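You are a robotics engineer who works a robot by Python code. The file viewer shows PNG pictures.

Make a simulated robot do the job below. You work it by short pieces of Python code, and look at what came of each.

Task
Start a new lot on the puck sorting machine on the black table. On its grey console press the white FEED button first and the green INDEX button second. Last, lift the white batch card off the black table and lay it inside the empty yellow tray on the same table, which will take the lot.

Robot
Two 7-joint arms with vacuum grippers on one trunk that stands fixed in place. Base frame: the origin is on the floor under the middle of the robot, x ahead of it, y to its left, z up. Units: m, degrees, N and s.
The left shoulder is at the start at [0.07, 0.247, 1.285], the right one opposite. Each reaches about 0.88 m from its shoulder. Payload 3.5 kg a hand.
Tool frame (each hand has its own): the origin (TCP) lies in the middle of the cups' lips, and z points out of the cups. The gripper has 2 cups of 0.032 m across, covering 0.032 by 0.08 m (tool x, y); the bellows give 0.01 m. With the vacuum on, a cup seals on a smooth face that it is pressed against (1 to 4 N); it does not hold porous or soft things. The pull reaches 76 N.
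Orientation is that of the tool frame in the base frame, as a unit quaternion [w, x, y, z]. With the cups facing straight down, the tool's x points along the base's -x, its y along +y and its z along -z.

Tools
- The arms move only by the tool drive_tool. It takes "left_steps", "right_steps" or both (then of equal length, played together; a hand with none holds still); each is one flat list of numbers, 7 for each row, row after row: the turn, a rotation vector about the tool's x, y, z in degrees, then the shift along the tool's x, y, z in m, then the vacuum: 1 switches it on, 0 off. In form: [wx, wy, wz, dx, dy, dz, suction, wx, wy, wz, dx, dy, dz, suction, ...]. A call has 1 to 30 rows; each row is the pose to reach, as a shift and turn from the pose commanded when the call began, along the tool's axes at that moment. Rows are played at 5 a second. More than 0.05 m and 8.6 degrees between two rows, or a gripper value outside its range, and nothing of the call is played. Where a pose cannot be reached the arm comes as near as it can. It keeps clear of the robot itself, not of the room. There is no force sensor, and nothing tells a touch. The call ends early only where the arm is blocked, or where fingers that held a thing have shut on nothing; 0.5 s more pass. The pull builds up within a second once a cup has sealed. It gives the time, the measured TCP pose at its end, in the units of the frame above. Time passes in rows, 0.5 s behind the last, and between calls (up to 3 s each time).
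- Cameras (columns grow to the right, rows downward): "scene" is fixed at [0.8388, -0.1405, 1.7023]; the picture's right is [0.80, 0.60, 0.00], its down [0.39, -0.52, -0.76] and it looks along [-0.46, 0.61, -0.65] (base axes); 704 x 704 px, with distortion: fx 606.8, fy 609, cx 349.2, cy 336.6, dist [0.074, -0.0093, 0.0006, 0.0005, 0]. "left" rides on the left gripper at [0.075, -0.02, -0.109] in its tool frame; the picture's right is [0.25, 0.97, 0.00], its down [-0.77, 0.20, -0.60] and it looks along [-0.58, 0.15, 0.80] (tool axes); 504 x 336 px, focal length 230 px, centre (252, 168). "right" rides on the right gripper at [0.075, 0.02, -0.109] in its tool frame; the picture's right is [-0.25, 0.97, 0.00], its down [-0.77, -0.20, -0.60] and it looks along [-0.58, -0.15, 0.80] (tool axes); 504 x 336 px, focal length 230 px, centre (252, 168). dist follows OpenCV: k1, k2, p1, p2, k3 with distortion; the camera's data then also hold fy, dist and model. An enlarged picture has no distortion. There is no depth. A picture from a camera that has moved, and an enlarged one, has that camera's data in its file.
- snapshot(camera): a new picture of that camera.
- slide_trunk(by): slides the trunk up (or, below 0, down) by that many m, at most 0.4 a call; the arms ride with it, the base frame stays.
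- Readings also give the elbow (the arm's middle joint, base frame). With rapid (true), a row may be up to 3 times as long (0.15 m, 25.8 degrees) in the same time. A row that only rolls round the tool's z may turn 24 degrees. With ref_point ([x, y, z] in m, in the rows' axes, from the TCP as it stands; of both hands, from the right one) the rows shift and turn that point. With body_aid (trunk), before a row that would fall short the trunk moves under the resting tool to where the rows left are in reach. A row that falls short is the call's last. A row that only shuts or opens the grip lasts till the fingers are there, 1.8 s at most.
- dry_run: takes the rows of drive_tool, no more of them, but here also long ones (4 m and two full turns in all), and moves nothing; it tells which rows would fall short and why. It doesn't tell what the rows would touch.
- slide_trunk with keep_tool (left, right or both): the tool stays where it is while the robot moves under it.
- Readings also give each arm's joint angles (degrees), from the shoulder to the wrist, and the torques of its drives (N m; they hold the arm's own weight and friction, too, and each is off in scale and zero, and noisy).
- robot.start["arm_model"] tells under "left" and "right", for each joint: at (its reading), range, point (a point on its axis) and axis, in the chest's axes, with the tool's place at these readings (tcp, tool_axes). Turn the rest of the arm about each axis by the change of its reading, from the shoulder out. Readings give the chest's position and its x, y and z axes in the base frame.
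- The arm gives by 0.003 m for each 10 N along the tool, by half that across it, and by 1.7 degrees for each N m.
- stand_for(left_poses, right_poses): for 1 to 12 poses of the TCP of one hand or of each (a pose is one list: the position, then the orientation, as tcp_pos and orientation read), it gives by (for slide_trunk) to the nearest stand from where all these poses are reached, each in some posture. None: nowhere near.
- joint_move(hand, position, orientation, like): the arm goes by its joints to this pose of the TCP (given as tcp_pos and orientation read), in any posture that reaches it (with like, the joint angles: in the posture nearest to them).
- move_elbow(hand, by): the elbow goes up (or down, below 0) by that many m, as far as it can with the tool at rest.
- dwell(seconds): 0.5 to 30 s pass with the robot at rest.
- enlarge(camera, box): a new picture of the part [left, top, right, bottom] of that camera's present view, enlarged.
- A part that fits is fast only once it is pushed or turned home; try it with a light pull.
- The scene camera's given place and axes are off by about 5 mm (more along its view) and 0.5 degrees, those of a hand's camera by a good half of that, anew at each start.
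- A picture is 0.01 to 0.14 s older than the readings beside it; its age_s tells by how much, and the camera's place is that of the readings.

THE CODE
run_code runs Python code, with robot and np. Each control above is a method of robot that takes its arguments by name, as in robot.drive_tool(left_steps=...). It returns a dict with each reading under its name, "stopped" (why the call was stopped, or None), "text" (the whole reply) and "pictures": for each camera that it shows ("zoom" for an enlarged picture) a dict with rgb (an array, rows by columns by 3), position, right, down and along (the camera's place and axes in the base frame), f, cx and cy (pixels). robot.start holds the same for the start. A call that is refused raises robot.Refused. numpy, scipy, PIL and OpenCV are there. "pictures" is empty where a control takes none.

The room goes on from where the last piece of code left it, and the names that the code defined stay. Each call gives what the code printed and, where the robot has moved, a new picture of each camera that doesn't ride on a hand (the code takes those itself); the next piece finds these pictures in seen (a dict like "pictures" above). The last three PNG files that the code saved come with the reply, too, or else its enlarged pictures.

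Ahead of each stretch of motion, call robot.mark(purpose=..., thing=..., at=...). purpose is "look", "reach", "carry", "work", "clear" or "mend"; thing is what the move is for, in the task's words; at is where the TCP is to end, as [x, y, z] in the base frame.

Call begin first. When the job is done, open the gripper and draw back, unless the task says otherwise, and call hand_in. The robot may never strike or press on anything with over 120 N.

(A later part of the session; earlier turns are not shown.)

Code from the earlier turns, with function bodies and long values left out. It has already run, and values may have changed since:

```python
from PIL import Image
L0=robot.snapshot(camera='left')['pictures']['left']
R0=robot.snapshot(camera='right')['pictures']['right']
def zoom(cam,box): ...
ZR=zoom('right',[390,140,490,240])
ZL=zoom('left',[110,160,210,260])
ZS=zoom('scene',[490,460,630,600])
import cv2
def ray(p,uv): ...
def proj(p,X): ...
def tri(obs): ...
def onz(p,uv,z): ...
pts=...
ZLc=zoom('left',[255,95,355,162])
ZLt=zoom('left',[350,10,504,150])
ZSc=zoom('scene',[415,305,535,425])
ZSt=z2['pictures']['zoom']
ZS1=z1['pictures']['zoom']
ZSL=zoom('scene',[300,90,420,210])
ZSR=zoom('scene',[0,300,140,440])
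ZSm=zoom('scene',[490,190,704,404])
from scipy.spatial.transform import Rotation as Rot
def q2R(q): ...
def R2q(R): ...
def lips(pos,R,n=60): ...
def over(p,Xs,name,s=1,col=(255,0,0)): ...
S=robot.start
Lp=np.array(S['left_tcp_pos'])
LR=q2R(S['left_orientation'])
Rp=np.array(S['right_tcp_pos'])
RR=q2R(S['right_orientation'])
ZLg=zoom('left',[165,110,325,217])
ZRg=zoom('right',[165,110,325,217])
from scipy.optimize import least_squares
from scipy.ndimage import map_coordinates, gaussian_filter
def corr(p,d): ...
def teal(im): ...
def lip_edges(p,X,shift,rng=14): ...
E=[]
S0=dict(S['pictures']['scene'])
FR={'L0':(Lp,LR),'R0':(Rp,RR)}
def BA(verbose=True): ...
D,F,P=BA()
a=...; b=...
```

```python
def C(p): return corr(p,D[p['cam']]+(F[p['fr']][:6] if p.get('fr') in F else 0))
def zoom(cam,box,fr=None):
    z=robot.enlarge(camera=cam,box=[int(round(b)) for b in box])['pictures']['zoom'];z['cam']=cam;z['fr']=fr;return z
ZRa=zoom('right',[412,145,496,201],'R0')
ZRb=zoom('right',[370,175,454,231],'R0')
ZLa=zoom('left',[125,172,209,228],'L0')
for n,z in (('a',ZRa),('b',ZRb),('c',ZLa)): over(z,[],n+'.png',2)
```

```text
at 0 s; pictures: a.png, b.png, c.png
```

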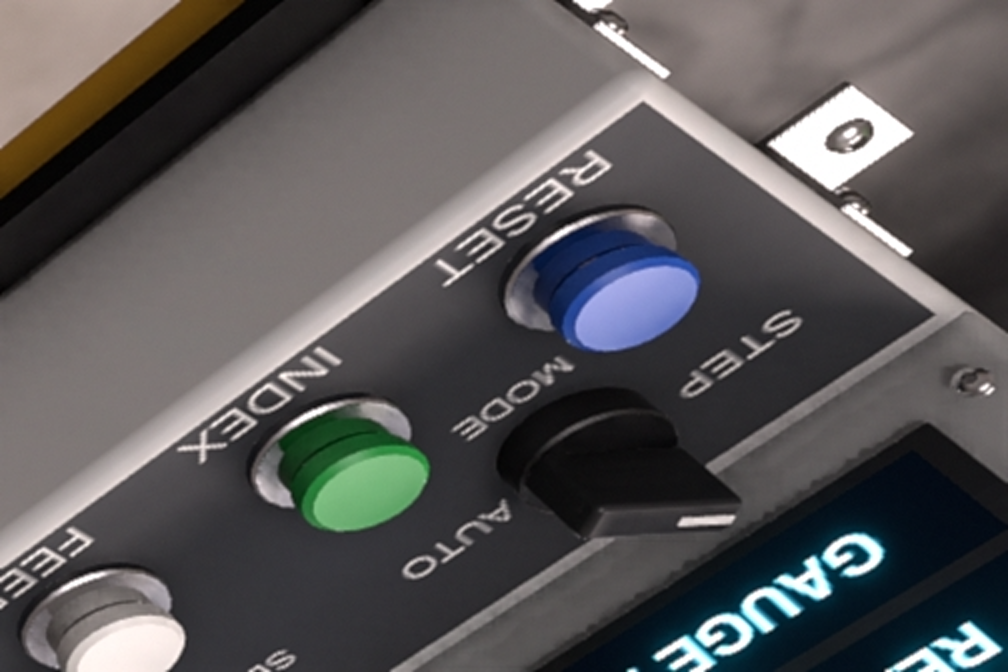

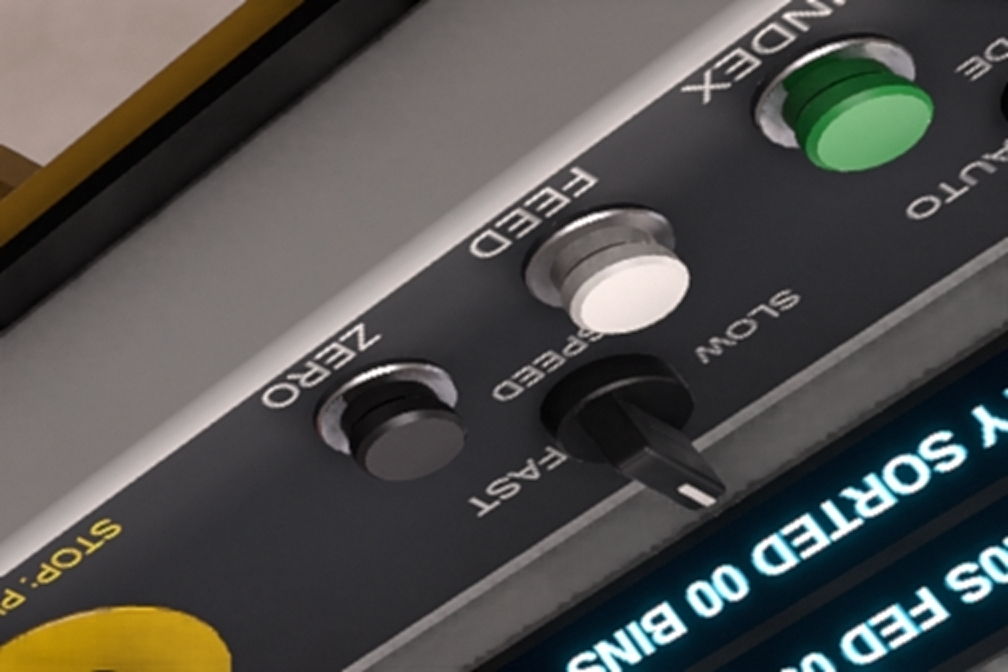

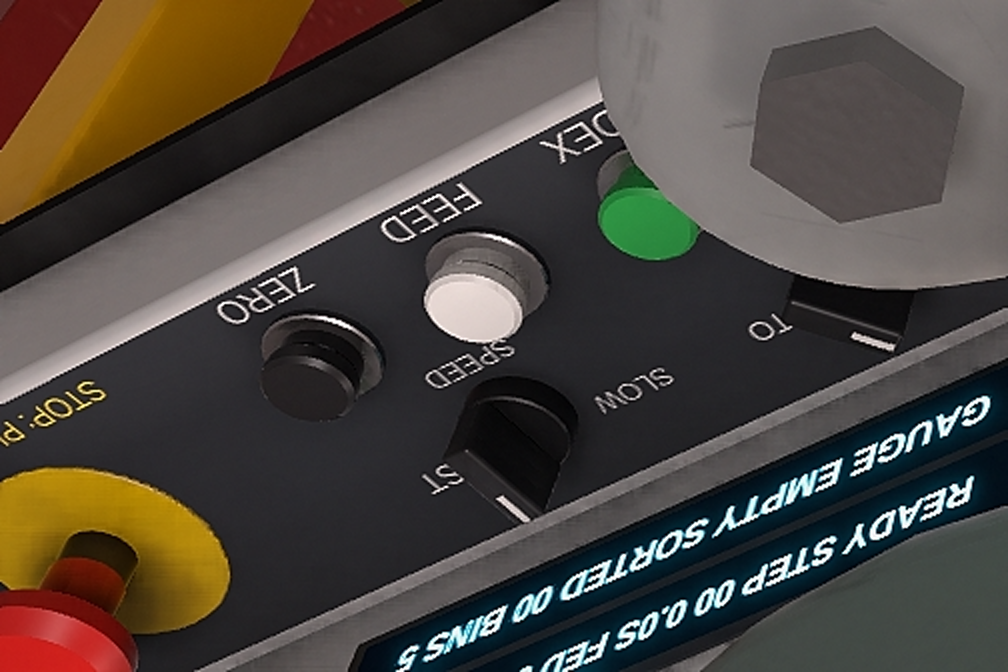

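```python
h=lambda u,v:((u-.5)/2,(v-.5)/2)
pts.update({
'feed':[(ZS,(303,412.5)),(ZRb,h(631,294)),(ZLa,h(472,309))],
'index':[(ZS,(227,239)),(ZRb,h(870,128)),(ZLa,h(648,226))],
'zero':[(ZS,(384.5,603)),(ZRb,h(410,444)),(ZLa,h(308,388))],
'reset':[(ZS,(159,82)),(ZRa,h(635,305))],
'speedmark':[(ZS,(533,456)),(ZRb,h(694,494)),(ZLa,h(514,508))],
'modemark':[(ZS,(355,100)),(ZRa,h(705,521)),(ZLa,h(873,341))],
'pfl':[(ZS,(33,45)),(ZRa,h(645,101))],
'pbl':[(ZS,(350,8)),(ZRa,h(934,314))],
'autoO':[(ZS,(396,279)),(ZRa,h(421,568)),(ZLa,h(762,331))],
'zeroO':[(ZS,(310,678)),(ZRb,h(281,396)),(ZLa,h(233,312))],
'indexX':[(ZS,(162,316)),(ZRa,h(201,448)),(ZLa,h(558,150))],
'slowO':[(ZS,(462,412)),(ZRb,h(743,329)),(ZLa,h(631,392))],
})
D,F,P=BA()
u=P['zero']-P['reset'];u[2]=0;u/=np.linalg.norm(u);v=np.array([-u[1],u[0],0]);print(u,v,np.degrees(np.arctan2(v[1],v[0])))
for k in P: d=P[k]-P['feed'];print(k,np.round([d@u*1000,d@v*1000,d[2]*1000],1))
```

```text
cost 77.48441275969444 438
scene [-0.1102 -0.0423  0.011 ] [-8.2477 -2.1946 -0.9423]
left [ 0.0559 -0.1838 -0.0492] [ 3.4022 -1.4418 -3.0076]
right [ 0.1549 -0.023  -0.1001] [ 5.1484  0.2246 -3.0588]
feed [0.781  0.3367 1.0154] [1.2088 1.1807 1.5016] [array([-0.9, -0.1]), array([-0.4,  0.3]), array([0.7, 0.1])]
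index [0.7458 0.3719 1.0154] [1.1482 1.201  1.4817] [array([0.4, 0.8]), array([0.3, 0.2]), array([-0.1, -0.6])]
zero [0.8161 0.3013 1.0153] [1.2732 1.1735 1.5491] [array([-0.8,  0.1]), array([0.5, 0.3]), array([-0.4,  0.3])]
reset [0.7106 0.4075 1.0155] [1.114  1.3287 1.4983] [array([ 0.9, -0.2]), array([-0.2, -0.4])]
speedmark [0.8306 0.3506 1.0268] [1.2653 1.2603 1.6338] [array([-0.4,  0.4]), array([ 0.1, -0. ]), array([0.1, 0.2])]
modemark [0.7564 0.4232 1.0271] [1.1582 1.2663 1.4484] [array([-0.6,  1. ]), array([ 0.2, -0.4]), array([-0.1,  0.5])]
c1 [0.5186 0.5622 0.9549] [1.2209 1.4016 1.5315] [array([-0. , -1.5]), array([-0.3,  0.1])]
c2 [0.4741 0.6805 0.9549] [1.2498 1.7528 1.5553] [array([ 1.2, -0.3]), array([-0.1, -0.3])]
c3 [0.5448 0.7074 0.9549] [1.3376 1.9063 1.5541] [array([0.9, 0.1]), array([-0. , -0.3])]
c4 [0.5895 0.5893 0.9549] [1.3221 1.5504 1.5364] [array([0.5, 0.2]), array([ 0. , -0.2])]
t1 [0.2741 0.7463 0.9639] [1.5354 2.7502 2.8702] [array([-0.7,  0.3]), array([0.2, 0.4])]
t2 [0.448  0.7403 0.9659] [1.3613 2.365  2.2024] [array([-0.1,  0.1]), array([0. , 0.1])]
t3 [0.4562 0.9731 0.9683] [1.5749 4.0318 2.763 ] [array([-0.3,  0.4]), array([0.2, 0.3])]
pfl [0.6749 0.4078 1.0034] [1.1591 1.3625 1.5109] [array([ 0.2, -0.5]), array([-0.1, -0. ])]
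screw [0.746  0.4721 1.0148] [1.2176 1.4469 1.5499] [array([0. , 0.5]), array([0.5, 0.6]), array([-0. , -0.9])]
lampw [0.9167 0.2921 1.0535] [1.3676 1.4217 1.9466] [array([-0.1,  0.1]), array([0.1, 0.2])]
pbl [0.7403 0.473  1.0024] [1.2583 1.6071 1.6692] [array([-0.3,  0.9]), array([0.2, 0. ])]
autoO [0.7843 0.3968 1.0035] [1.2505 1.3008 1.5774] [array([ 1.4, -2. ]), array([-0.5, -0.3]), array([-0.2,  0. ])]
zeroO [0.8091 0.2811 1.0033] [1.2872 1.1657 1.6679] [array([-0.1, -0.2]), array([-0.2, -0.2]), array([0. , 0.4])]
indexX [0.7404 0.3495 1.0035] [1.1848 1.1701 1.4876] [array([0.5, 0.1]), array([0.2, 0.1]), array([-0.2, -0.3])]
slowO [0.812  0.3695 1.0033] [1.2923 1.2951 1.6469] [array([ 0.2, -0.9]), array([-0.4,  0. ]), array([0.1, 0. ])]
[ 0.705  -0.7092  0.    ] [0.7092 0.705  0.    ] 44.829898295687784
feed [0. 0. 0.]
index [-49.8  -0.1   0. ]
zero [49.8 -0.  -0.2]
reset [-99.9  -0.    0.1]
speedmark [25.1 45.  11.4]
modemark [-78.7  43.5  11.7]
c1 [-344.9  -27.1  -60.5]
c2 [-460.2   24.7  -60.5]
c3 [-429.5   93.9  -60.5]
c4 [-314.2   42.3  -60.5]
t1 [-647.9  -70.7  -51.5]
t2 [-521.    48.4  -49.5]
t3 [-680.3  218.3  -47.1]
pfl [-125.3  -25.1  -12. ]
screw [-120.7   70.7   -0.6]
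lampw [127.3  64.8  38.1]
pbl [-125.4   67.2  -13. ]
autoO [-40.3  44.7 -11.9]
zeroO [ 59.2 -19.2 -12.1]
indexX [-37.7 -19.7 -11.9]
slowO [ -1.4  45.1 -12.1]
at 0 s; pictures: none, as the robot has not moved
```

```python
R_down=np.diag([-1.,1,-1])
def Rz(a): return Rot.from_euler('z',a,degrees=True).as_matrix()
def lean(deg,dirn):
    d=np.array([dirn[0],dirn[1],0.]);d/=np.linalg.norm(d)
    ax=np.cross([0,0,-1.],d)
    return Rot.from_rotvec(ax*np.radians(deg)).as_matrix()
cmd={'p':np.array([0.3872,0.4695,1.3395]),'R':R_down.copy()}
def rows(poses,suc,base=None):
    b=base or cmd;out=[]
    for i,(p,R) in enumerate(poses):
        s=suc[i] if hasattr(suc,'__len__') else suc
        out+=list(np.degrees(Rot.from_matrix(b['R'].T@R).as_rotvec()))+list(b['R'].T@(p-b['p']))+[s]
    return [float(x) for x in out]
def press_pose(btn,R,hgt): return P[btn]+np.array([0,0,hgt])-R@np.array([0,0.024,0])
for th in (0,4,6,8,10,12):
    Rp_=lean(th,[1,0.1])@Rz(-45.2)@R_down
    ps=[(press_pose('feed',Rp_,0.06),Rp_),(press_pose('feed',Rp_,0.02),Rp_),(press_pose('feed',Rp_,-0.018),Rp_)]
    r=robot.dry_run(left_steps=rows(ps,0))
    print(th,r['text'])
print(r.keys())
```

```text
0 left hand would fall short: row 1, 2, 3 (row 1: the arm is stretched; short by 0.006 m and 1.0 degrees; no clear posture reaches the last pose from here; it does with the tool turned by [21.0, -21.0, 0.0] degrees about the base axes; with body_aid the robot looks for a place from which the rows are in reach)
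4 every row is in reach
6 every row is in reach
8 every row is in reach
10 every row is in reach
12 every row is in reach
dict_keys(['stopped', 'text', 'every row is in reach', 'pictures'])
at 0 s; pictures: scene
```

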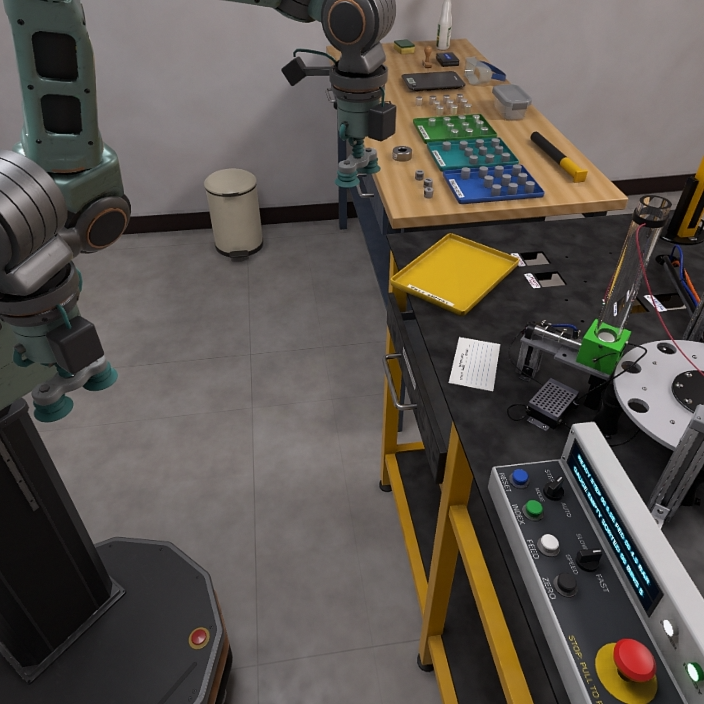

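```python
AM=S['arm_model']['left']
def fk(q,chest=np.array([0,0.0007,1.2859])):
    R=np.eye(3);t=np.zeros(3);Js=[]
    for i in range(7):
        pt=np.array(AM['point'][i]);ax=np.array(AM['axis'][i]);ax=ax/np.linalg.norm(ax)
        Js.append((R@pt+t+chest,R@ax))
        Ri=Rot.from_rotvec(ax*np.radians(q[i]-AM['at'][i])).as_matrix()
        t=t+R@(pt-Ri@pt);R=R@Ri
    return R@np.array(AM['tcp'])+t+chest,R@np.array(AM['tool_axes']).T,Js
def jac(q):
    p,R,Js=fk(q);return np.array([np.r_[np.cross(a,p-o),a] for o,a in Js]).T
def ik(q,p,R):
    q=np.array(q,float);lo,hi=np.array(AM['range']).T
    for _ in range(100):
        p0,R0_,_=fk(q);e=np.r_[p-p0,Rot.from_matrix(R@R0_.T).as_rotvec()]
        J=jac(q);q=np.clip(q+np.degrees(J.T@np.linalg.solve(J@J.T+1e-4*np.eye(6),e))*.5,lo,hi)
    return q,np.linalg.norm(e)
def slerp(A,B,s): return A@Rot.from_rotvec(Rot.from_matrix(A.T@B).as_rotvec()*s).as_matrix()
for th in (4,6,8,10):
    Rp_=lean(th,[1,0.1])@Rz(-45.2)@R_down
    q=AM['at'];g=press_pose('feed',Rp_,0.0)
    for s in np.linspace(0,1,20): q,e=ik(q,cmd['p']*(1-s)+g*s,slerp(cmd['R'],Rp_,s))
    print(th,np.round(q,1),e,fk(q)[2][3][0])
ZLm=zoom('left',[275,140,375,240],'L0')
ZSn=zoom('scene',[480,290,640,450])
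over(ZLm,[],'a.png',2);over(ZSn,[],'b.png',1);
```

```text
4 [ 89.4   7.5  -5.9  12.7 -19.7 -71.7 -33.5] 9.82125529602405e-16 [0.4232 0.2971 1.2514]
6 [ 92.4   7.3 -12.2  18.7 -29.1 -64.7 -25. ] 7.547027182119976e-16 [0.4243 0.2989 1.2702]
8 [ 95.2   6.  -17.6  25.  -33.3 -57.6 -21.3] 1.6377785971631964e-15 [0.4254 0.2937 1.2884]
10 [ 97.5   4.3 -21.9  30.7 -35.  -51.2 -19.9] 2.9440427097255785e-16 [0.4259 0.2854 1.3036]
at 0 s; pictures: a.png, b.png
```

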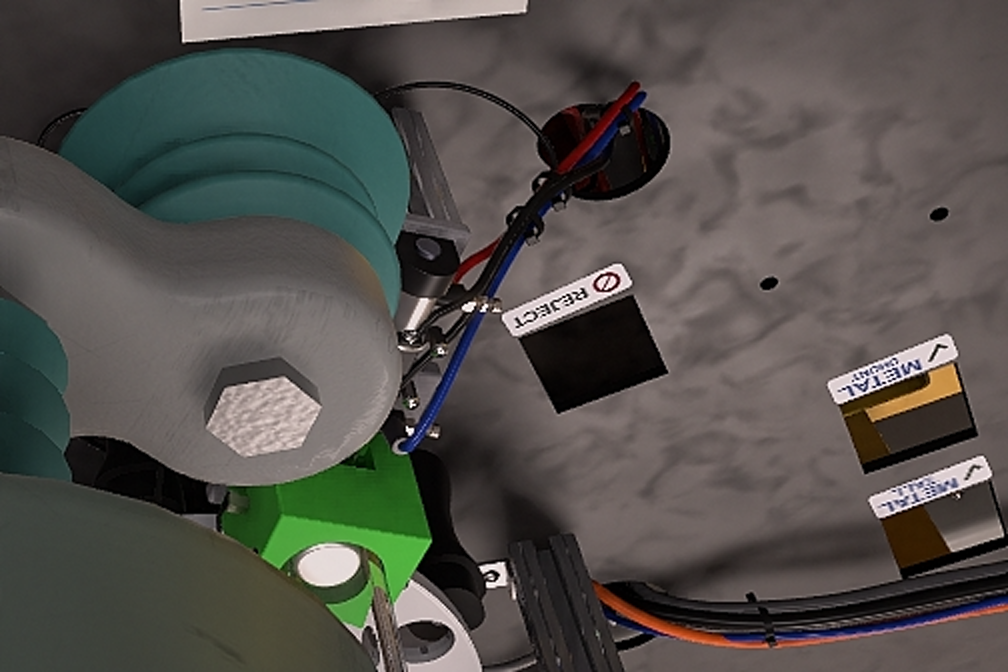

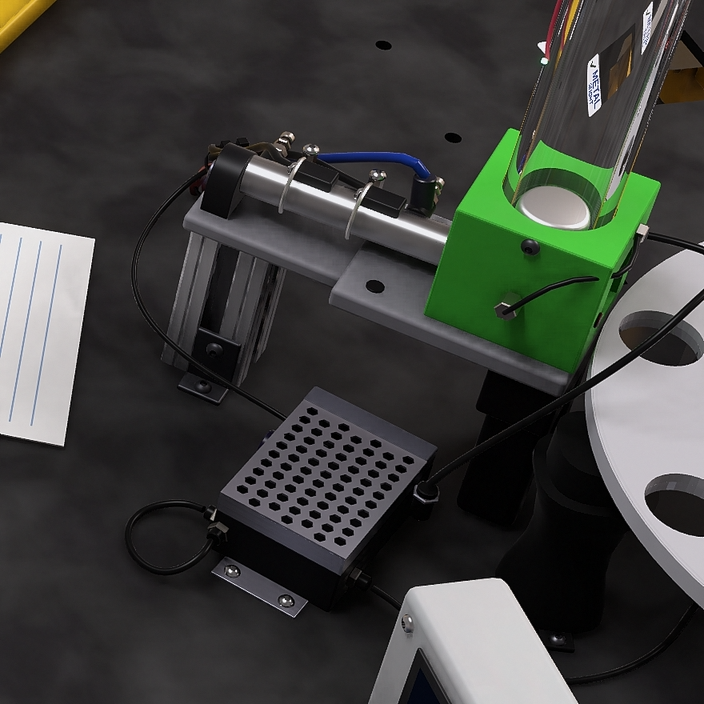

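```python
cc=np.mean([P[k] for k in ('c1','c2','c3','c4')],0)
cl=(P['c2']-P['c1']+P['c3']-P['c4']);cl[2]=0;cl/=np.linalg.norm(cl);cs=np.array([cl[1],-cl[0],0])
print(cc,np.degrees(np.arctan2(cl[1],cl[0])))
for n,X in (('postfoot',onz(C(ZSn),(163,361),.954)),('postfootL',onz(C(ZLm),h(420,110),.954)),('puck',tri([(C(ZSn),(555,206)),(C(ZLm),h(328,567))])[0]),('greencorner',tri([(C(ZSn),(510,128)),(C(ZLm),h(431,542))])[0])):
    print(n,X,(X-cc)@cs,(X-cc)@cl)
def bez(ctrl,n=400):
    t=np.linspace(0,1,n)[:,None];Q=[np.array(c)[None]*np.ones((n,1)) for c in ctrl]
    while len(Q)>1: Q=[a*(1-t)+b*t for a,b in zip(Q[:-1],Q[1:])]
    return Q[0]
def path(ctrl,Ra,Rb,n,r0=0.,r1=1.,ramp=.3):
    B=bez(ctrl);s=np.r_[0,np.cumsum(np.linalg.norm(np.diff(B,axis=0),axis=1))];s/=s[-1]
    tt=np.linspace(0,1,1001);w=np.clip(np.minimum(tt,1-tt)/ramp,0,1);vv=np.sin(w*np.pi/2);ss=np.cumsum(vv);ss/=ss[-1]
    out=[]
    for k in range(1,n+1):
        a=np.interp(k/n,tt,ss);p=np.array([np.interp(a,s,B[:,j]) for j in range(3)])
        b=np.clip((a-r0)/(r1-r0),0,1);b=.5*b+.5*b*b*(3-2*b)
        out.append((p,slerp(Ra,Rb,b)))
    return out
def steps(ps):
    pr=[(cmd['p'],cmd['R'])]+ps
    return max(np.linalg.norm(a[0]-b[0]) for a,b in zip(pr,pr[1:])),max(np.degrees(Rot.from_matrix(a[1].T@b[1]).magnitude()) for a,b in zip(pr,pr[1:]))
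def go(ps,suc=0):
    r=robot.drive_tool(left_steps=rows(ps,suc))
    print(r['text'])
    if not r['stopped']: cmd['p'],cmd['R']=ps[-1][0].copy(),ps[-1][1].copy()
    print('err mm',(np.array(r['left_tcp_pos'])-cmd['p'])*1000,'deg',np.degrees(Rot.from_matrix(cmd['R'].T@q2R(r['left_orientation'])).as_rotvec()))
    return r
RP=lean(8,[1,0.1])@Rz(-45.2)@R_down
tz=RP[:,2]
g=press_pose('feed',RP,0.0015)-tz*0.025
ps=path([cmd['p'],g-tz*0.13,g],cmd['R'],RP,16,0,.92)
print(g,steps(ps),robot.dry_run(left_steps=rows(ps,0))['text'])
```

```text
[0.5318 0.6348 0.9549] 110.66028297010648
postfoot [0.5994 0.6568 0.954 ] 0.07099409523422907 -0.0032923145066763885
postfootL [0.5958 0.6875 0.954 ] 0.07849379137528456 0.02674426853765658
puck [0.7162 0.6757 1.0827] 0.18699567552078153 -0.026844247419097925
greencorner [0.6889 0.703  1.0874] 0.171058777594699 0.008316991295241948
[0.7607 0.3194 1.0391] (np.float64(0.04132118375248353), np.float64(4.973307034412587)) every row is in reach
at 0 s; pictures: scene
```

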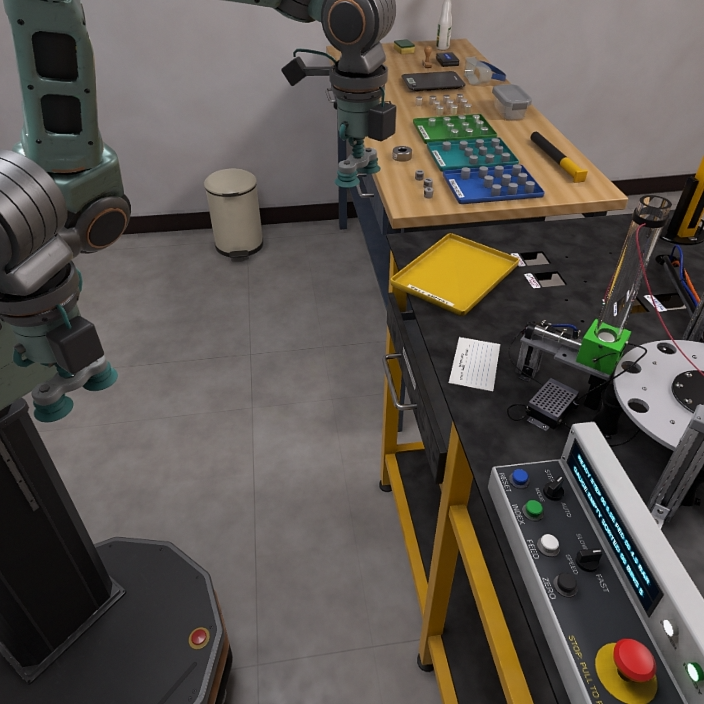

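```python
robot.mark(purpose='reach',thing='white FEED button',at=[float(x) for x in g])
r=go(ps)
FR['L1']=(np.array(r['left_tcp_pos']),q2R(r['left_orientation']))
L1=robot.snapshot(camera='left')['pictures']['left'];L1['cam']='left';L1['fr']='L1'
over(C(L1),[P[k] for k in ('feed','index','zero','reset','speedmark','modemark','autoO','zeroO','indexX','slowO','pfl','pbl')],'a.png',2)
ZL1=zoom('left',[180,40,390,180],'L1')
over(C(ZL1),[P[k] for k in ('feed','index','zero','reset','speedmark','modemark','autoO','zeroO','indexX','slowO','pfl','pbl')],'b.png',2)
ZR1=zoom('right',[360,160,480,240],'R1')
over(ZR1,[],'c.png',2);
```

```text
time_s: 3.7
left_tcp_pos: [0.7601, 0.3182, 1.0385]
left_orientation: [0.062, 0.383, 0.921, 0.033]
left_joint angles: [100.1, 4.8, -19.3, 31.2, -34.3, -56.2, -21.2]
left_joint torques: [26.83, -0.09, -1.87, -7.08, 0.08, 0.05, -0.1]
left_elbow: [0.425, 0.2853, 1.3209]
right_tcp_pos: [0.3875, 0.0243, 1.2905]
right_orientation: [0.0, -0.001, 1.0, 0.0]
right_joint angles: [154.3, 1.5, 63.3, 105.1, 44.7, -55.5, 21.5]
right_joint torques: [13.24, 4.13, 2.1, -7.05, -0.09, -0.13, 0.21]
right_elbow: [0.2397, -0.2264, 1.6025]
left joints allow a turn about the tool's z of: [160.0, -260.0]
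trunk travel left (down, up): [-0.781, 0.059]
chest position: [-0.0002, 0.0006, 1.2859]
chest axes: [[1.0, 0.0, 0.0], [0.0, 1.0, -0.0001], [0.0, 0.0001, 1.0]]
err mm [-0.5928 -1.2291 -0.5733] deg [-0.0195 -0.0639 -0.0424]
at 4 s; pictures: scene, a.png, b.png, c.png
```

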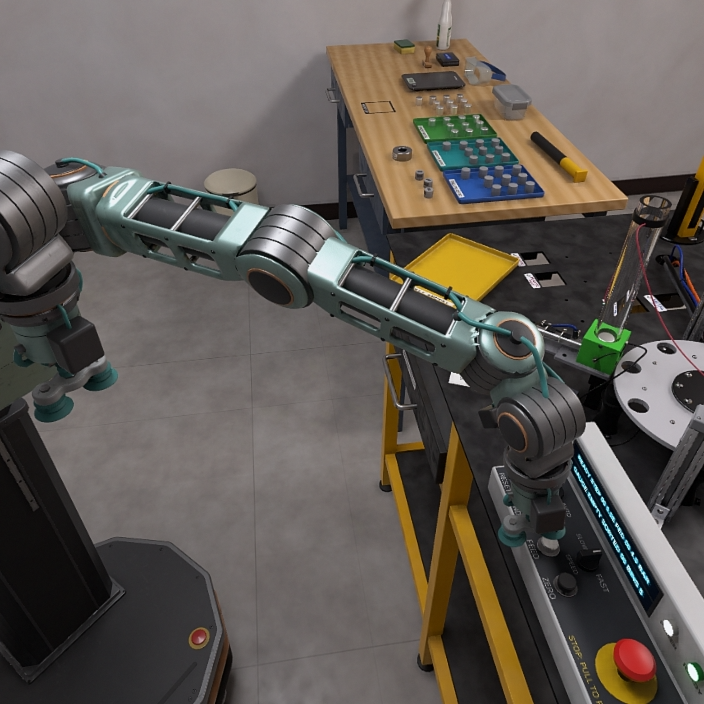

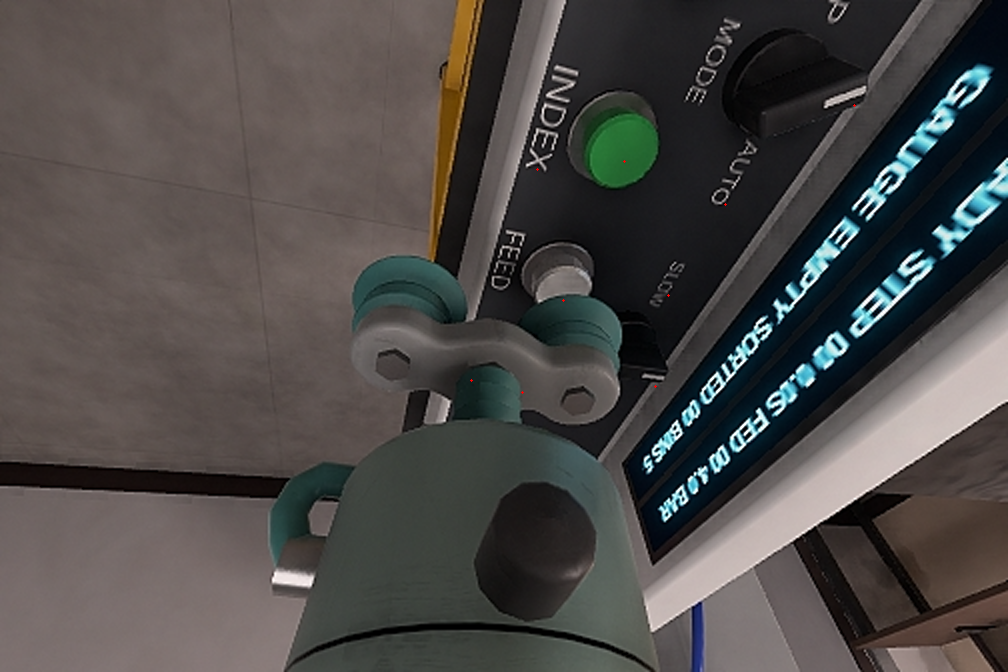

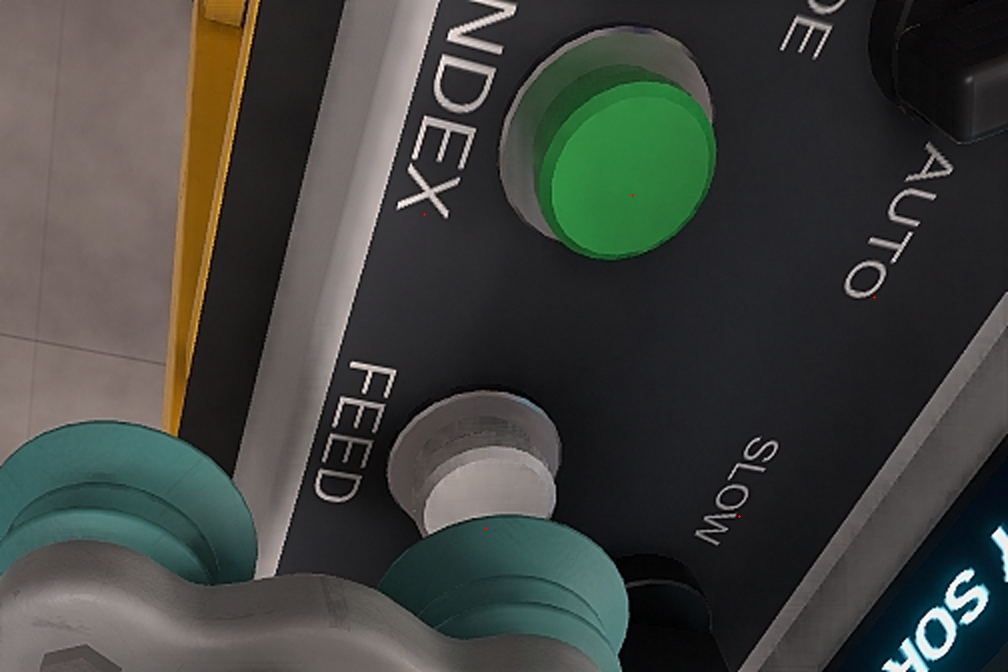

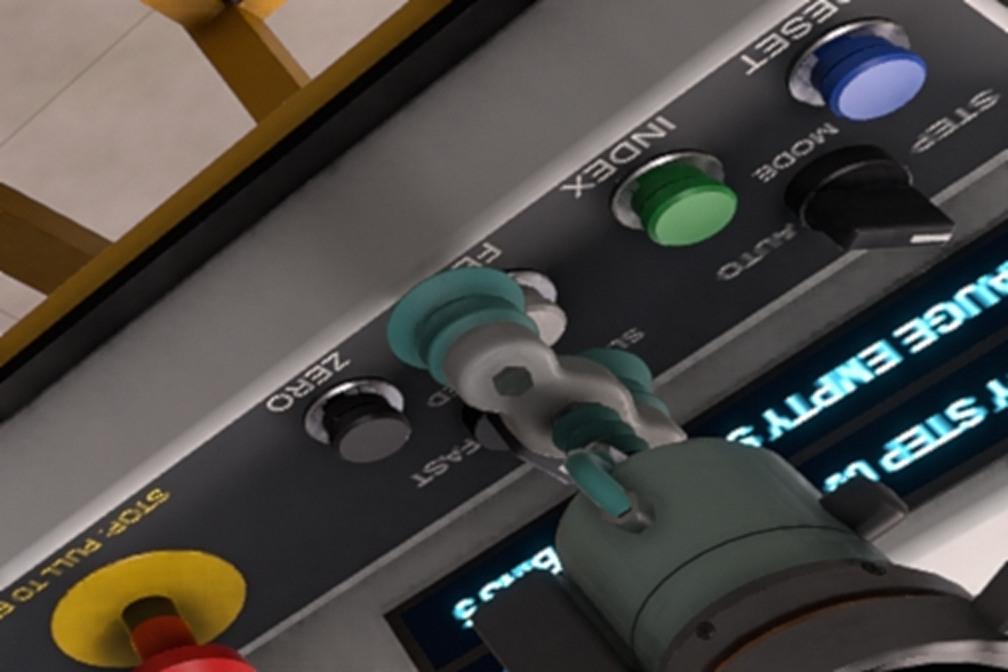

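```python
ZR1['fr']='R1';FR['R1']=(np.array(r['right_tcp_pos']),q2R(r['right_orientation']))
pts['index']+=[(ZL1,h(631,174)),(ZR1,h(692,218))]
pts['reset']+=[(ZR1,h(880,90))]
pts['zero']+=[(ZR1,h(373,437))]
pts['indexX']+=[(ZL1,h(429,193)),(ZR1,h(574,186))]
pts['autoO']+=[(ZL1,h(866,280)),(ZR1,h(729,270))]
pts['slowO']+=[(ZL1,h(729,498))]
pts['modemark']+=[(L1,h(845,96)),(ZR1,h(928,237))]
pts['speedmark']+=[(L1,h(652,377))]
ZS2=zoom('scene',[480,480,600,600])
D,F,P=BA(False)
ims=[]
for cam,p in (('scene',ZS2),('right',ZR1)):
    X=lips(*FR['L1'])[0]
    e=lip_edges(C(p),X,(0,0),8);E.append(dict(cam=cam,p=p,fr='L1',k=0,e=e))
    im=over(C(p),[X],None,1,(255,255,0))
    for w in e: cv2.circle(im,(int(round(w[0])),int(round(w[1]))),1,(255,0,0),-1)
    ims.append(im)
Image.fromarray(ims[0]).save('a.png');Image.fromarray(ims[1]).save('b.png')
D,F,P=BA()
print(F['L1']*1000)
```

```text
cost 126.8608265447922 574
scene [-0.0103 -0.0874  0.1206] [-7.7025 -0.6813 -0.9755]
left [ 0.2492 -0.0448 -0.0105] [ 2.9468 -0.0541 -3.596 ]
right [ 0.3432 -0.0407 -0.144 ] [ 5.3068  0.6861 -2.9263]
feed [0.7805 0.337  1.0136] [0.5793 0.541  0.5749] [array([-0.9, -0.3]), array([-0.3,  0.3]), array([0.5, 0.2])]
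index [0.7454 0.3725 1.0137] [0.5196 0.5017 0.5819] [array([1.4, 0.8]), array([0.7, 0.4]), array([ 0.3, -0.3]), array([-0.6,  0.3]), array([ 0.1, -1.1])]
zero [0.8155 0.3018 1.0134] [0.5975 0.5325 0.5982] [array([-0.7, -0.8]), array([1. , 0.4]), array([-0.5,  0.5]), array([-1.1, -0. ])]
reset [0.7103 0.4081 1.0138] [0.5851 0.6228 0.6106] [array([2. , 0.2]), array([-0.1,  0.1]), array([-0.4, -1.4])]
speedmark [0.8301 0.351  1.0248] [0.6252 0.5702 0.67  ] [array([-0.5,  0.5]), array([ 0. , -0.2]), array([-0. ,  0.1]), array([0.5, 0.3])]
modemark [0.7558 0.4235 1.0253] [0.59   0.5828 0.6445] [array([-1. ,  1.4]), array([-0.2, -0.5]), array([-0.3,  0.2]), array([1. , 0.1]), array([0. , 0.3])]
c1 [0.5178 0.563  0.9536] [0.7248 0.8094 0.9046] [array([-0.1, -1.1]), array([-0.2,  0.1])]
c2 [0.4732 0.6817 0.9536] [0.8148 1.0065 0.938 ] [array([ 1.1, -0.1]), array([-0.1, -0.3])]
c3 [0.544  0.7086 0.9536] [0.8944 1.0571 0.9347] [array([ 0.8, -0.1]), array([-0.1, -0.3])]
c4 [0.5887 0.5901 0.9536] [0.8003 0.8541 0.916 ] [array([ 0.4, -0. ]), array([-0. , -0.1])]
t1 [0.2725 0.7481 0.9628] [1.0046 1.9159 2.1664] [array([-0.9,  0.4]), array([0.3, 0.5])]
t2 [0.447  0.7417 0.9647] [0.9782 1.6224 1.7103] [array([-0.1,  0. ]), array([0. , 0.1])]
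t3 [0.4552 0.9758 0.9668] [1.2152 2.629  2.1246] [array([-0.1,  0.2]), array([0.1, 0.1])]
pfl [0.6742 0.4083 1.0019] [0.6389 0.7622 0.8533] [array([ 0.2, -0.5]), array([-0.1, -0. ])]
screw [0.7455 0.4727 1.0131] [0.6891 0.7739 0.8457] [array([-0. ,  0.5]), array([0.5, 0.7]), array([ 0., -1.])]
lampw [0.9165 0.2925 1.0511] [0.6607 0.7677 0.9619] [array([-0.1,  0.1]), array([0.1, 0.2])]
pbl [0.7397 0.4736 1.0006] [0.7186 0.8772 0.9055] [array([-0.4,  0.9]), array([0.2, 0. ])]
autoO [0.7838 0.3972 1.0016] [0.6111 0.5657 0.6731] [array([ 1.4, -1.9]), array([-0.7, -0.2]), array([-0.4,  0. ]), array([ 0.2, -0.4]), array([-0.1,  0.5])]
zeroO [0.8086 0.2815 1.0013] [0.6109 0.5479 0.7037] [array([ 0.2, -0.3]), array([-0.1, -0.4]), array([-0.1,  0.4])]
indexX [0.7402 0.3503 1.0012] [0.5326 0.4962 0.6205] [array([2.2, 1. ]), array([ 0.2, -0.4]), array([ 1. , -0.4]), array([-1.3,  0.5]), array([1.1, 0.4])]
slowO [0.8113 0.3696 1.0014] [0.6308 0.5556 0.6783] [array([-0.9, -0.7]), array([-0.9, -0. ]), array([-0.7, -0.3]), array([ 1.3, -0. ])]
[-0.2142  0.3619 -0.2014 -0.0427  0.4839 -0.4164  0.0259 -0.0642 -0.0374
 -0.3666  0.2103 -0.1081]
at 4 s; pictures: a.png, b.png
```

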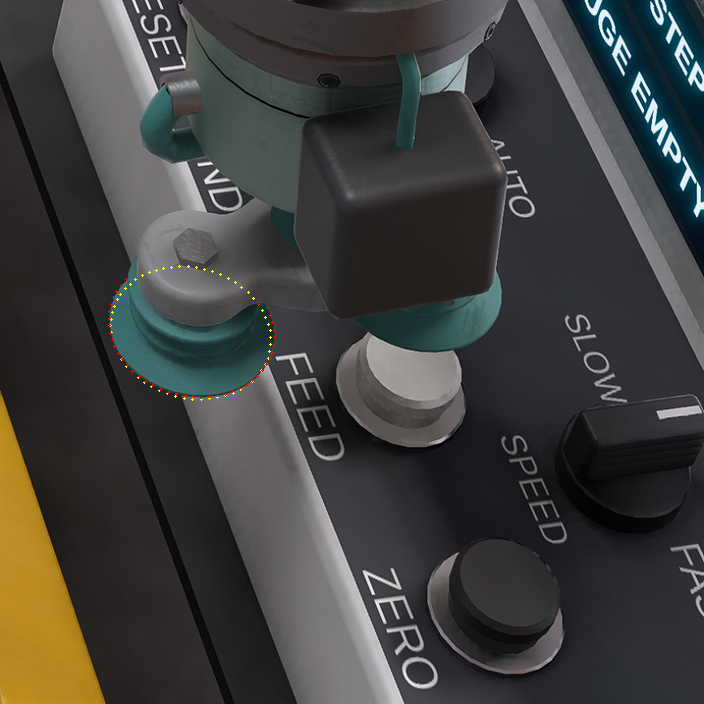

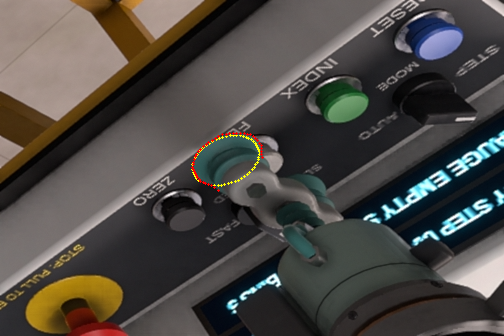

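```python
off=np.array([0.0006,0.0008,0.0005])
def line(p1,R1,fr,p0=None,R0=None):
    p0=cmd['p'] if p0 is None else p0;R0=cmd['R'] if R0 is None else R0
    return [(p0+(p1-p0)*f,slerp(R0,R1,f)) for f in fr]
cF=press_pose('feed',RP,0.0013)+off
gF=cF+tz*0.008+np.array([0,0,-0.004])
robot.mark(purpose='work',thing='white FEED button',at=[float(x) for x in gF])
r=go(line(gF,RP,[.2,.48,.68,.82,.93,1]))
Lq=robot.snapshot(camera='left')['pictures']['left']
over(Lq,[],'a.png',2)
Zq=zoom('scene',[470,410,704,644]);over(Zq,[],'b.png');
```

```text
time_s: 5.2
left_tcp_pos: [0.7665, 0.32, 1.0]
left_orientation: [0.062, 0.383, 0.921, 0.034]
left_joint angles: [93.5, 6.2, -15.6, 23.5, -29.8, -58.3, -24.2]
left_joint torques: [26.28, 0.81, -1.47, -7.17, 0.12, 0.01, -0.1]
left_elbow: [0.4259, 0.2944, 1.2741]
right_tcp_pos: [0.3877, 0.0243, 1.2905]
right_orientation: [0.0, -0.001, 1.0, 0.0]
right_joint angles: [154.3, 1.5, 63.3, 105.1, 44.7, -55.5, 21.5]
right_joint torques: [13.52, 4.57, 1.78, -6.85, -0.11, -0.08, 0.19]
right_elbow: [0.2397, -0.2264, 1.6025]
left joints allow a turn about the tool's z of: [150.0, -250.0]
trunk travel left (down, up): [-0.781, 0.059]
chest position: [0.0, 0.0006, 1.2859]
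chest axes: [[1.0, 0.0, -0.0002], [0.0, 1.0, -0.0001], [0.0002, 0.0001, 1.0]]
err mm [ 1.1908 -1.0661 -0.9157] deg [-0.1251 -0.02   -0.0354]
at 5 s; pictures: scene, a.png, b.png
```

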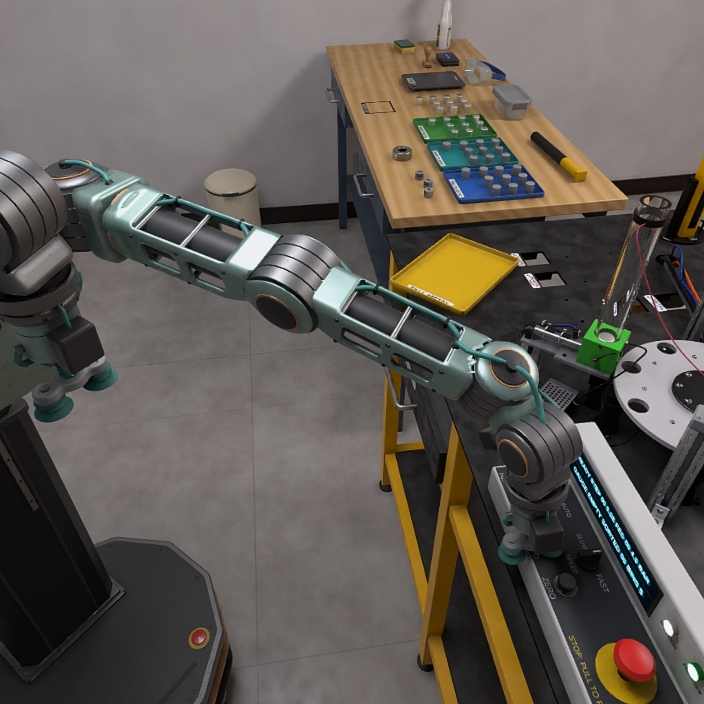

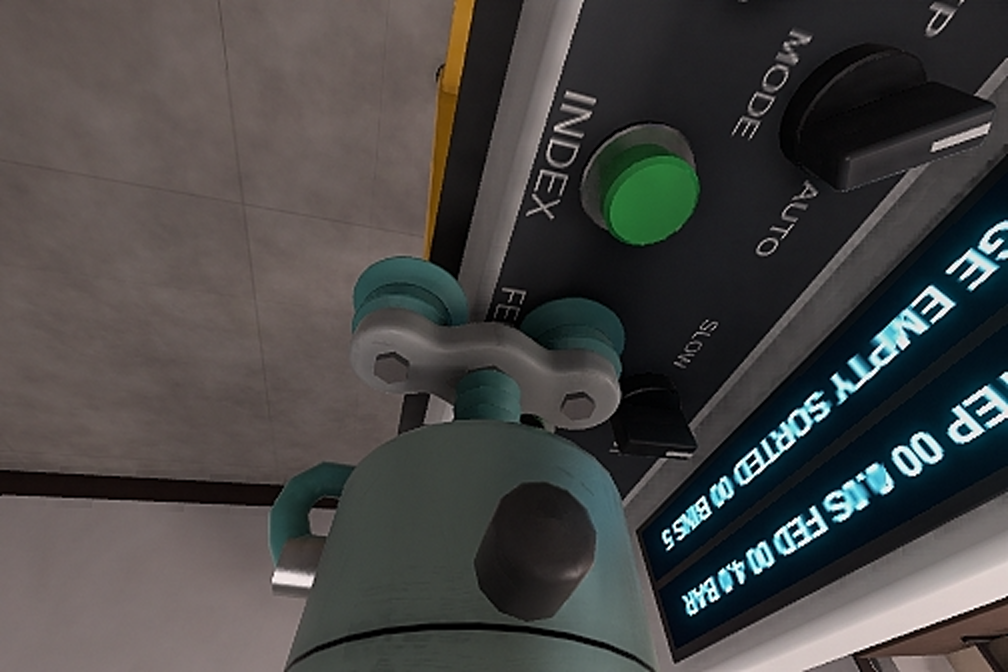

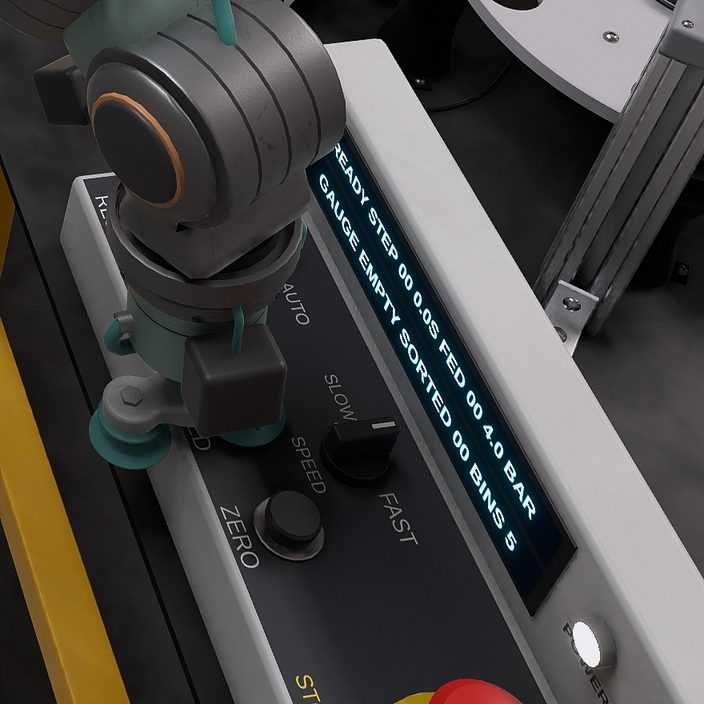

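```python
Za=zoom('left',[165,110,325,217],'L2')
Image.fromarray(np.vstack([over(ZLg,[],None,2),over(Za,[],None,2)])).save('a.png')
Zb=zoom('right',[385,170,460,220],'R1');over(Zb,[],'b.png',2)
Zc=zoom('scene',[480,480,600,600]);Zd=zoom('scene',[544,290,704,450])
Image.fromarray(np.hstack([Zc['rgb'],Zd['rgb']])).save('c.png')
print(Lq['position'],L1['position'],Lq['position']-L1['position'])
print(fk(r['left_joint angles'])[0])
```

```text
[0.6853 0.3583 1.0996] [0.6801 0.3572 1.1359] [ 0.0052  0.0011 -0.0363]
[0.7659 0.3204 1.0014]
at 5 s; pictures: a.png, b.png, c.png
```

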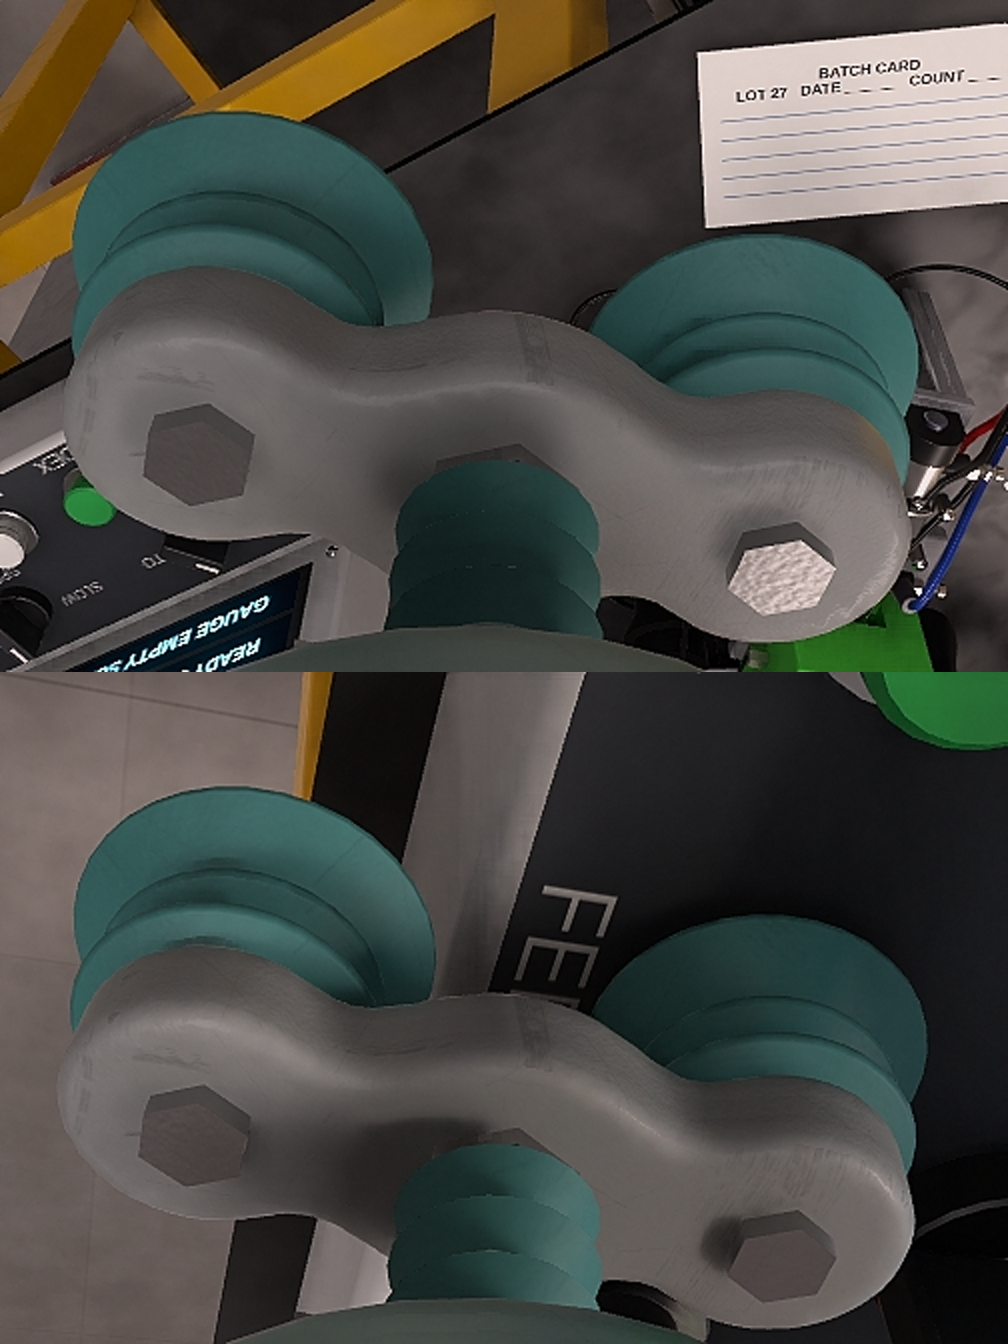

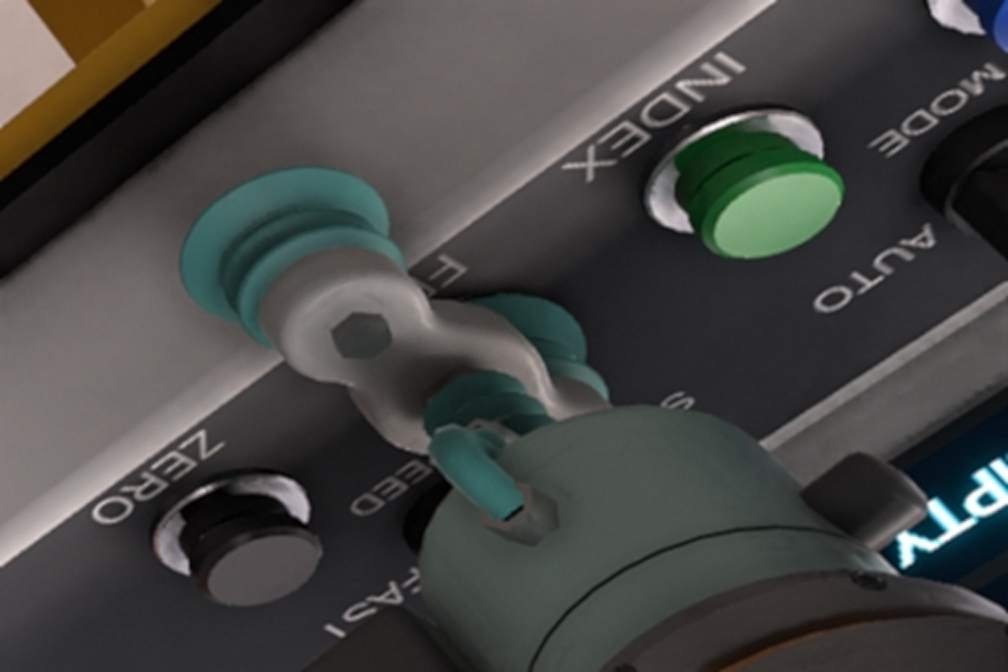

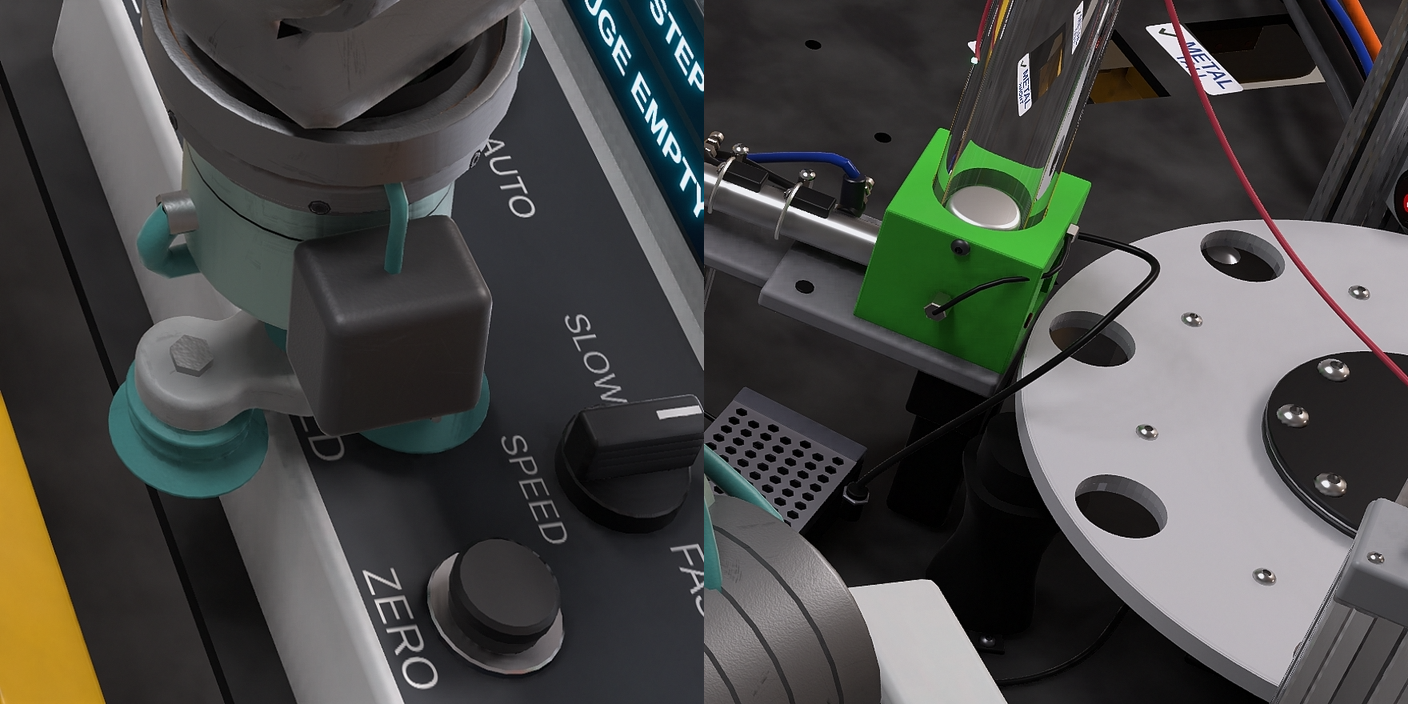

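```python
# camera pose in tool frame
q0=C(ZLg);pos0,R0_=FR['L0'];pos0=pos0+F['L0'][9:];R0_=Rot.from_rotvec(F['L0'][6:9]).as_matrix()@R0_
def toolcam(p):
    t=dict(p);t['position']=R0_.T@(q0['position']-pos0)
    for k in ('right','down','along'): t[k]=R0_.T@q0[k]
    return t
T0=toolcam(ZLg)
# bolt heights
for uv,y in ((h(198,459),-.024),(h(781,578),.024)):
    o,d=ray(T0,uv);t=-o[0]/d[0];print('bolt',o+t*d)
B0=[(lambda o,d:o-d*o[0]/d[0])(*ray(T0,uv)) for uv in (h(198,459),h(781,578))]
def plate(p,bolts,shifts=((0,0),(0,0)),rng=10):
    T=toolcam(p);es=[lip_edges(T,X,s,rng) for X,s in zip(lips(np.zeros(3),np.eye(3),90),shifts)]
    def res(x):
        R=Rot.from_rotvec(x[:3]).as_matrix();t=x[3:];r=[]
        for k,uv in enumerate(es):
            d=((uv[:,0]-T['cx'])/T['f'])[:,None]*T['right']+((uv[:,1]-T['cy'])/T['f'])[:,None]*T['down']+T['along']
            o=R.T@(T['position']-t);d=d@R;Y=o+d*((-0.0003-o[2])/d[:,2])[:,None]
            r+=list((np.hypot(Y[:,0],Y[:,1]-(2*k-1)*.024)-.016)/.0002)
        for b,uv in zip(B0,bolts): r+=list((proj(T,R@b+t)-uv)*3)
        return r
    s=least_squares(res,np.zeros(6),loss='soft_l1',x_scale=1e-3);return np.degrees(s.x[:3]),s.x[3:]*1000,[len(e) for e in es]
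print(plate(ZLg,[h(198,459),h(781,578)]))
print(plate(Za,[h(193,1140-672),h(783,1264-672)]))
# top view of the panel
def circ(c,rad,n=48):
    a=np.linspace(0,2*np.pi,n,endpoint=False);return c+np.stack([rad*np.cos(a),rad*np.sin(a),0*a],1)
u=P['zero']-P['reset'];u[2]=0;u/=np.linalg.norm(u);v=np.array([-u[1],u[0],0]);ez=np.array([0,0,1.])
W=lambda a,b,c:P['feed']+u*a/1000+v*b/1000+ez*c/1000
Xs=[circ(P['feed'],.0105),circ(P['index'],.0105),circ(W(0,0,-11),.014),circ(W(25,37,-7),.015),circ(W(-75,37,-7),.015),np.array([W(a,-28,-13) for a in range(-120,80,4)])]
over(C(ZS),Xs,'a.png',1);over(C(ZRb),Xs,'b.png',2);over(C(ZL1),Xs,'c.png',2);
```

```text
bolt [ 0.     -0.0238 -0.0272]
bolt [ 0.      0.0235 -0.028 ]
(array([ 0.0017, -0.455 , -0.0768]), array([ 0.0771, -0.0148, -0.3065]), [52, 47])
(array([-0.668 ,  0.5641, -0.071 ]), array([ 0.3958,  0.2207, -1.4701]), [57, 44])
at 5 s; pictures: a.png, b.png, c.png
```

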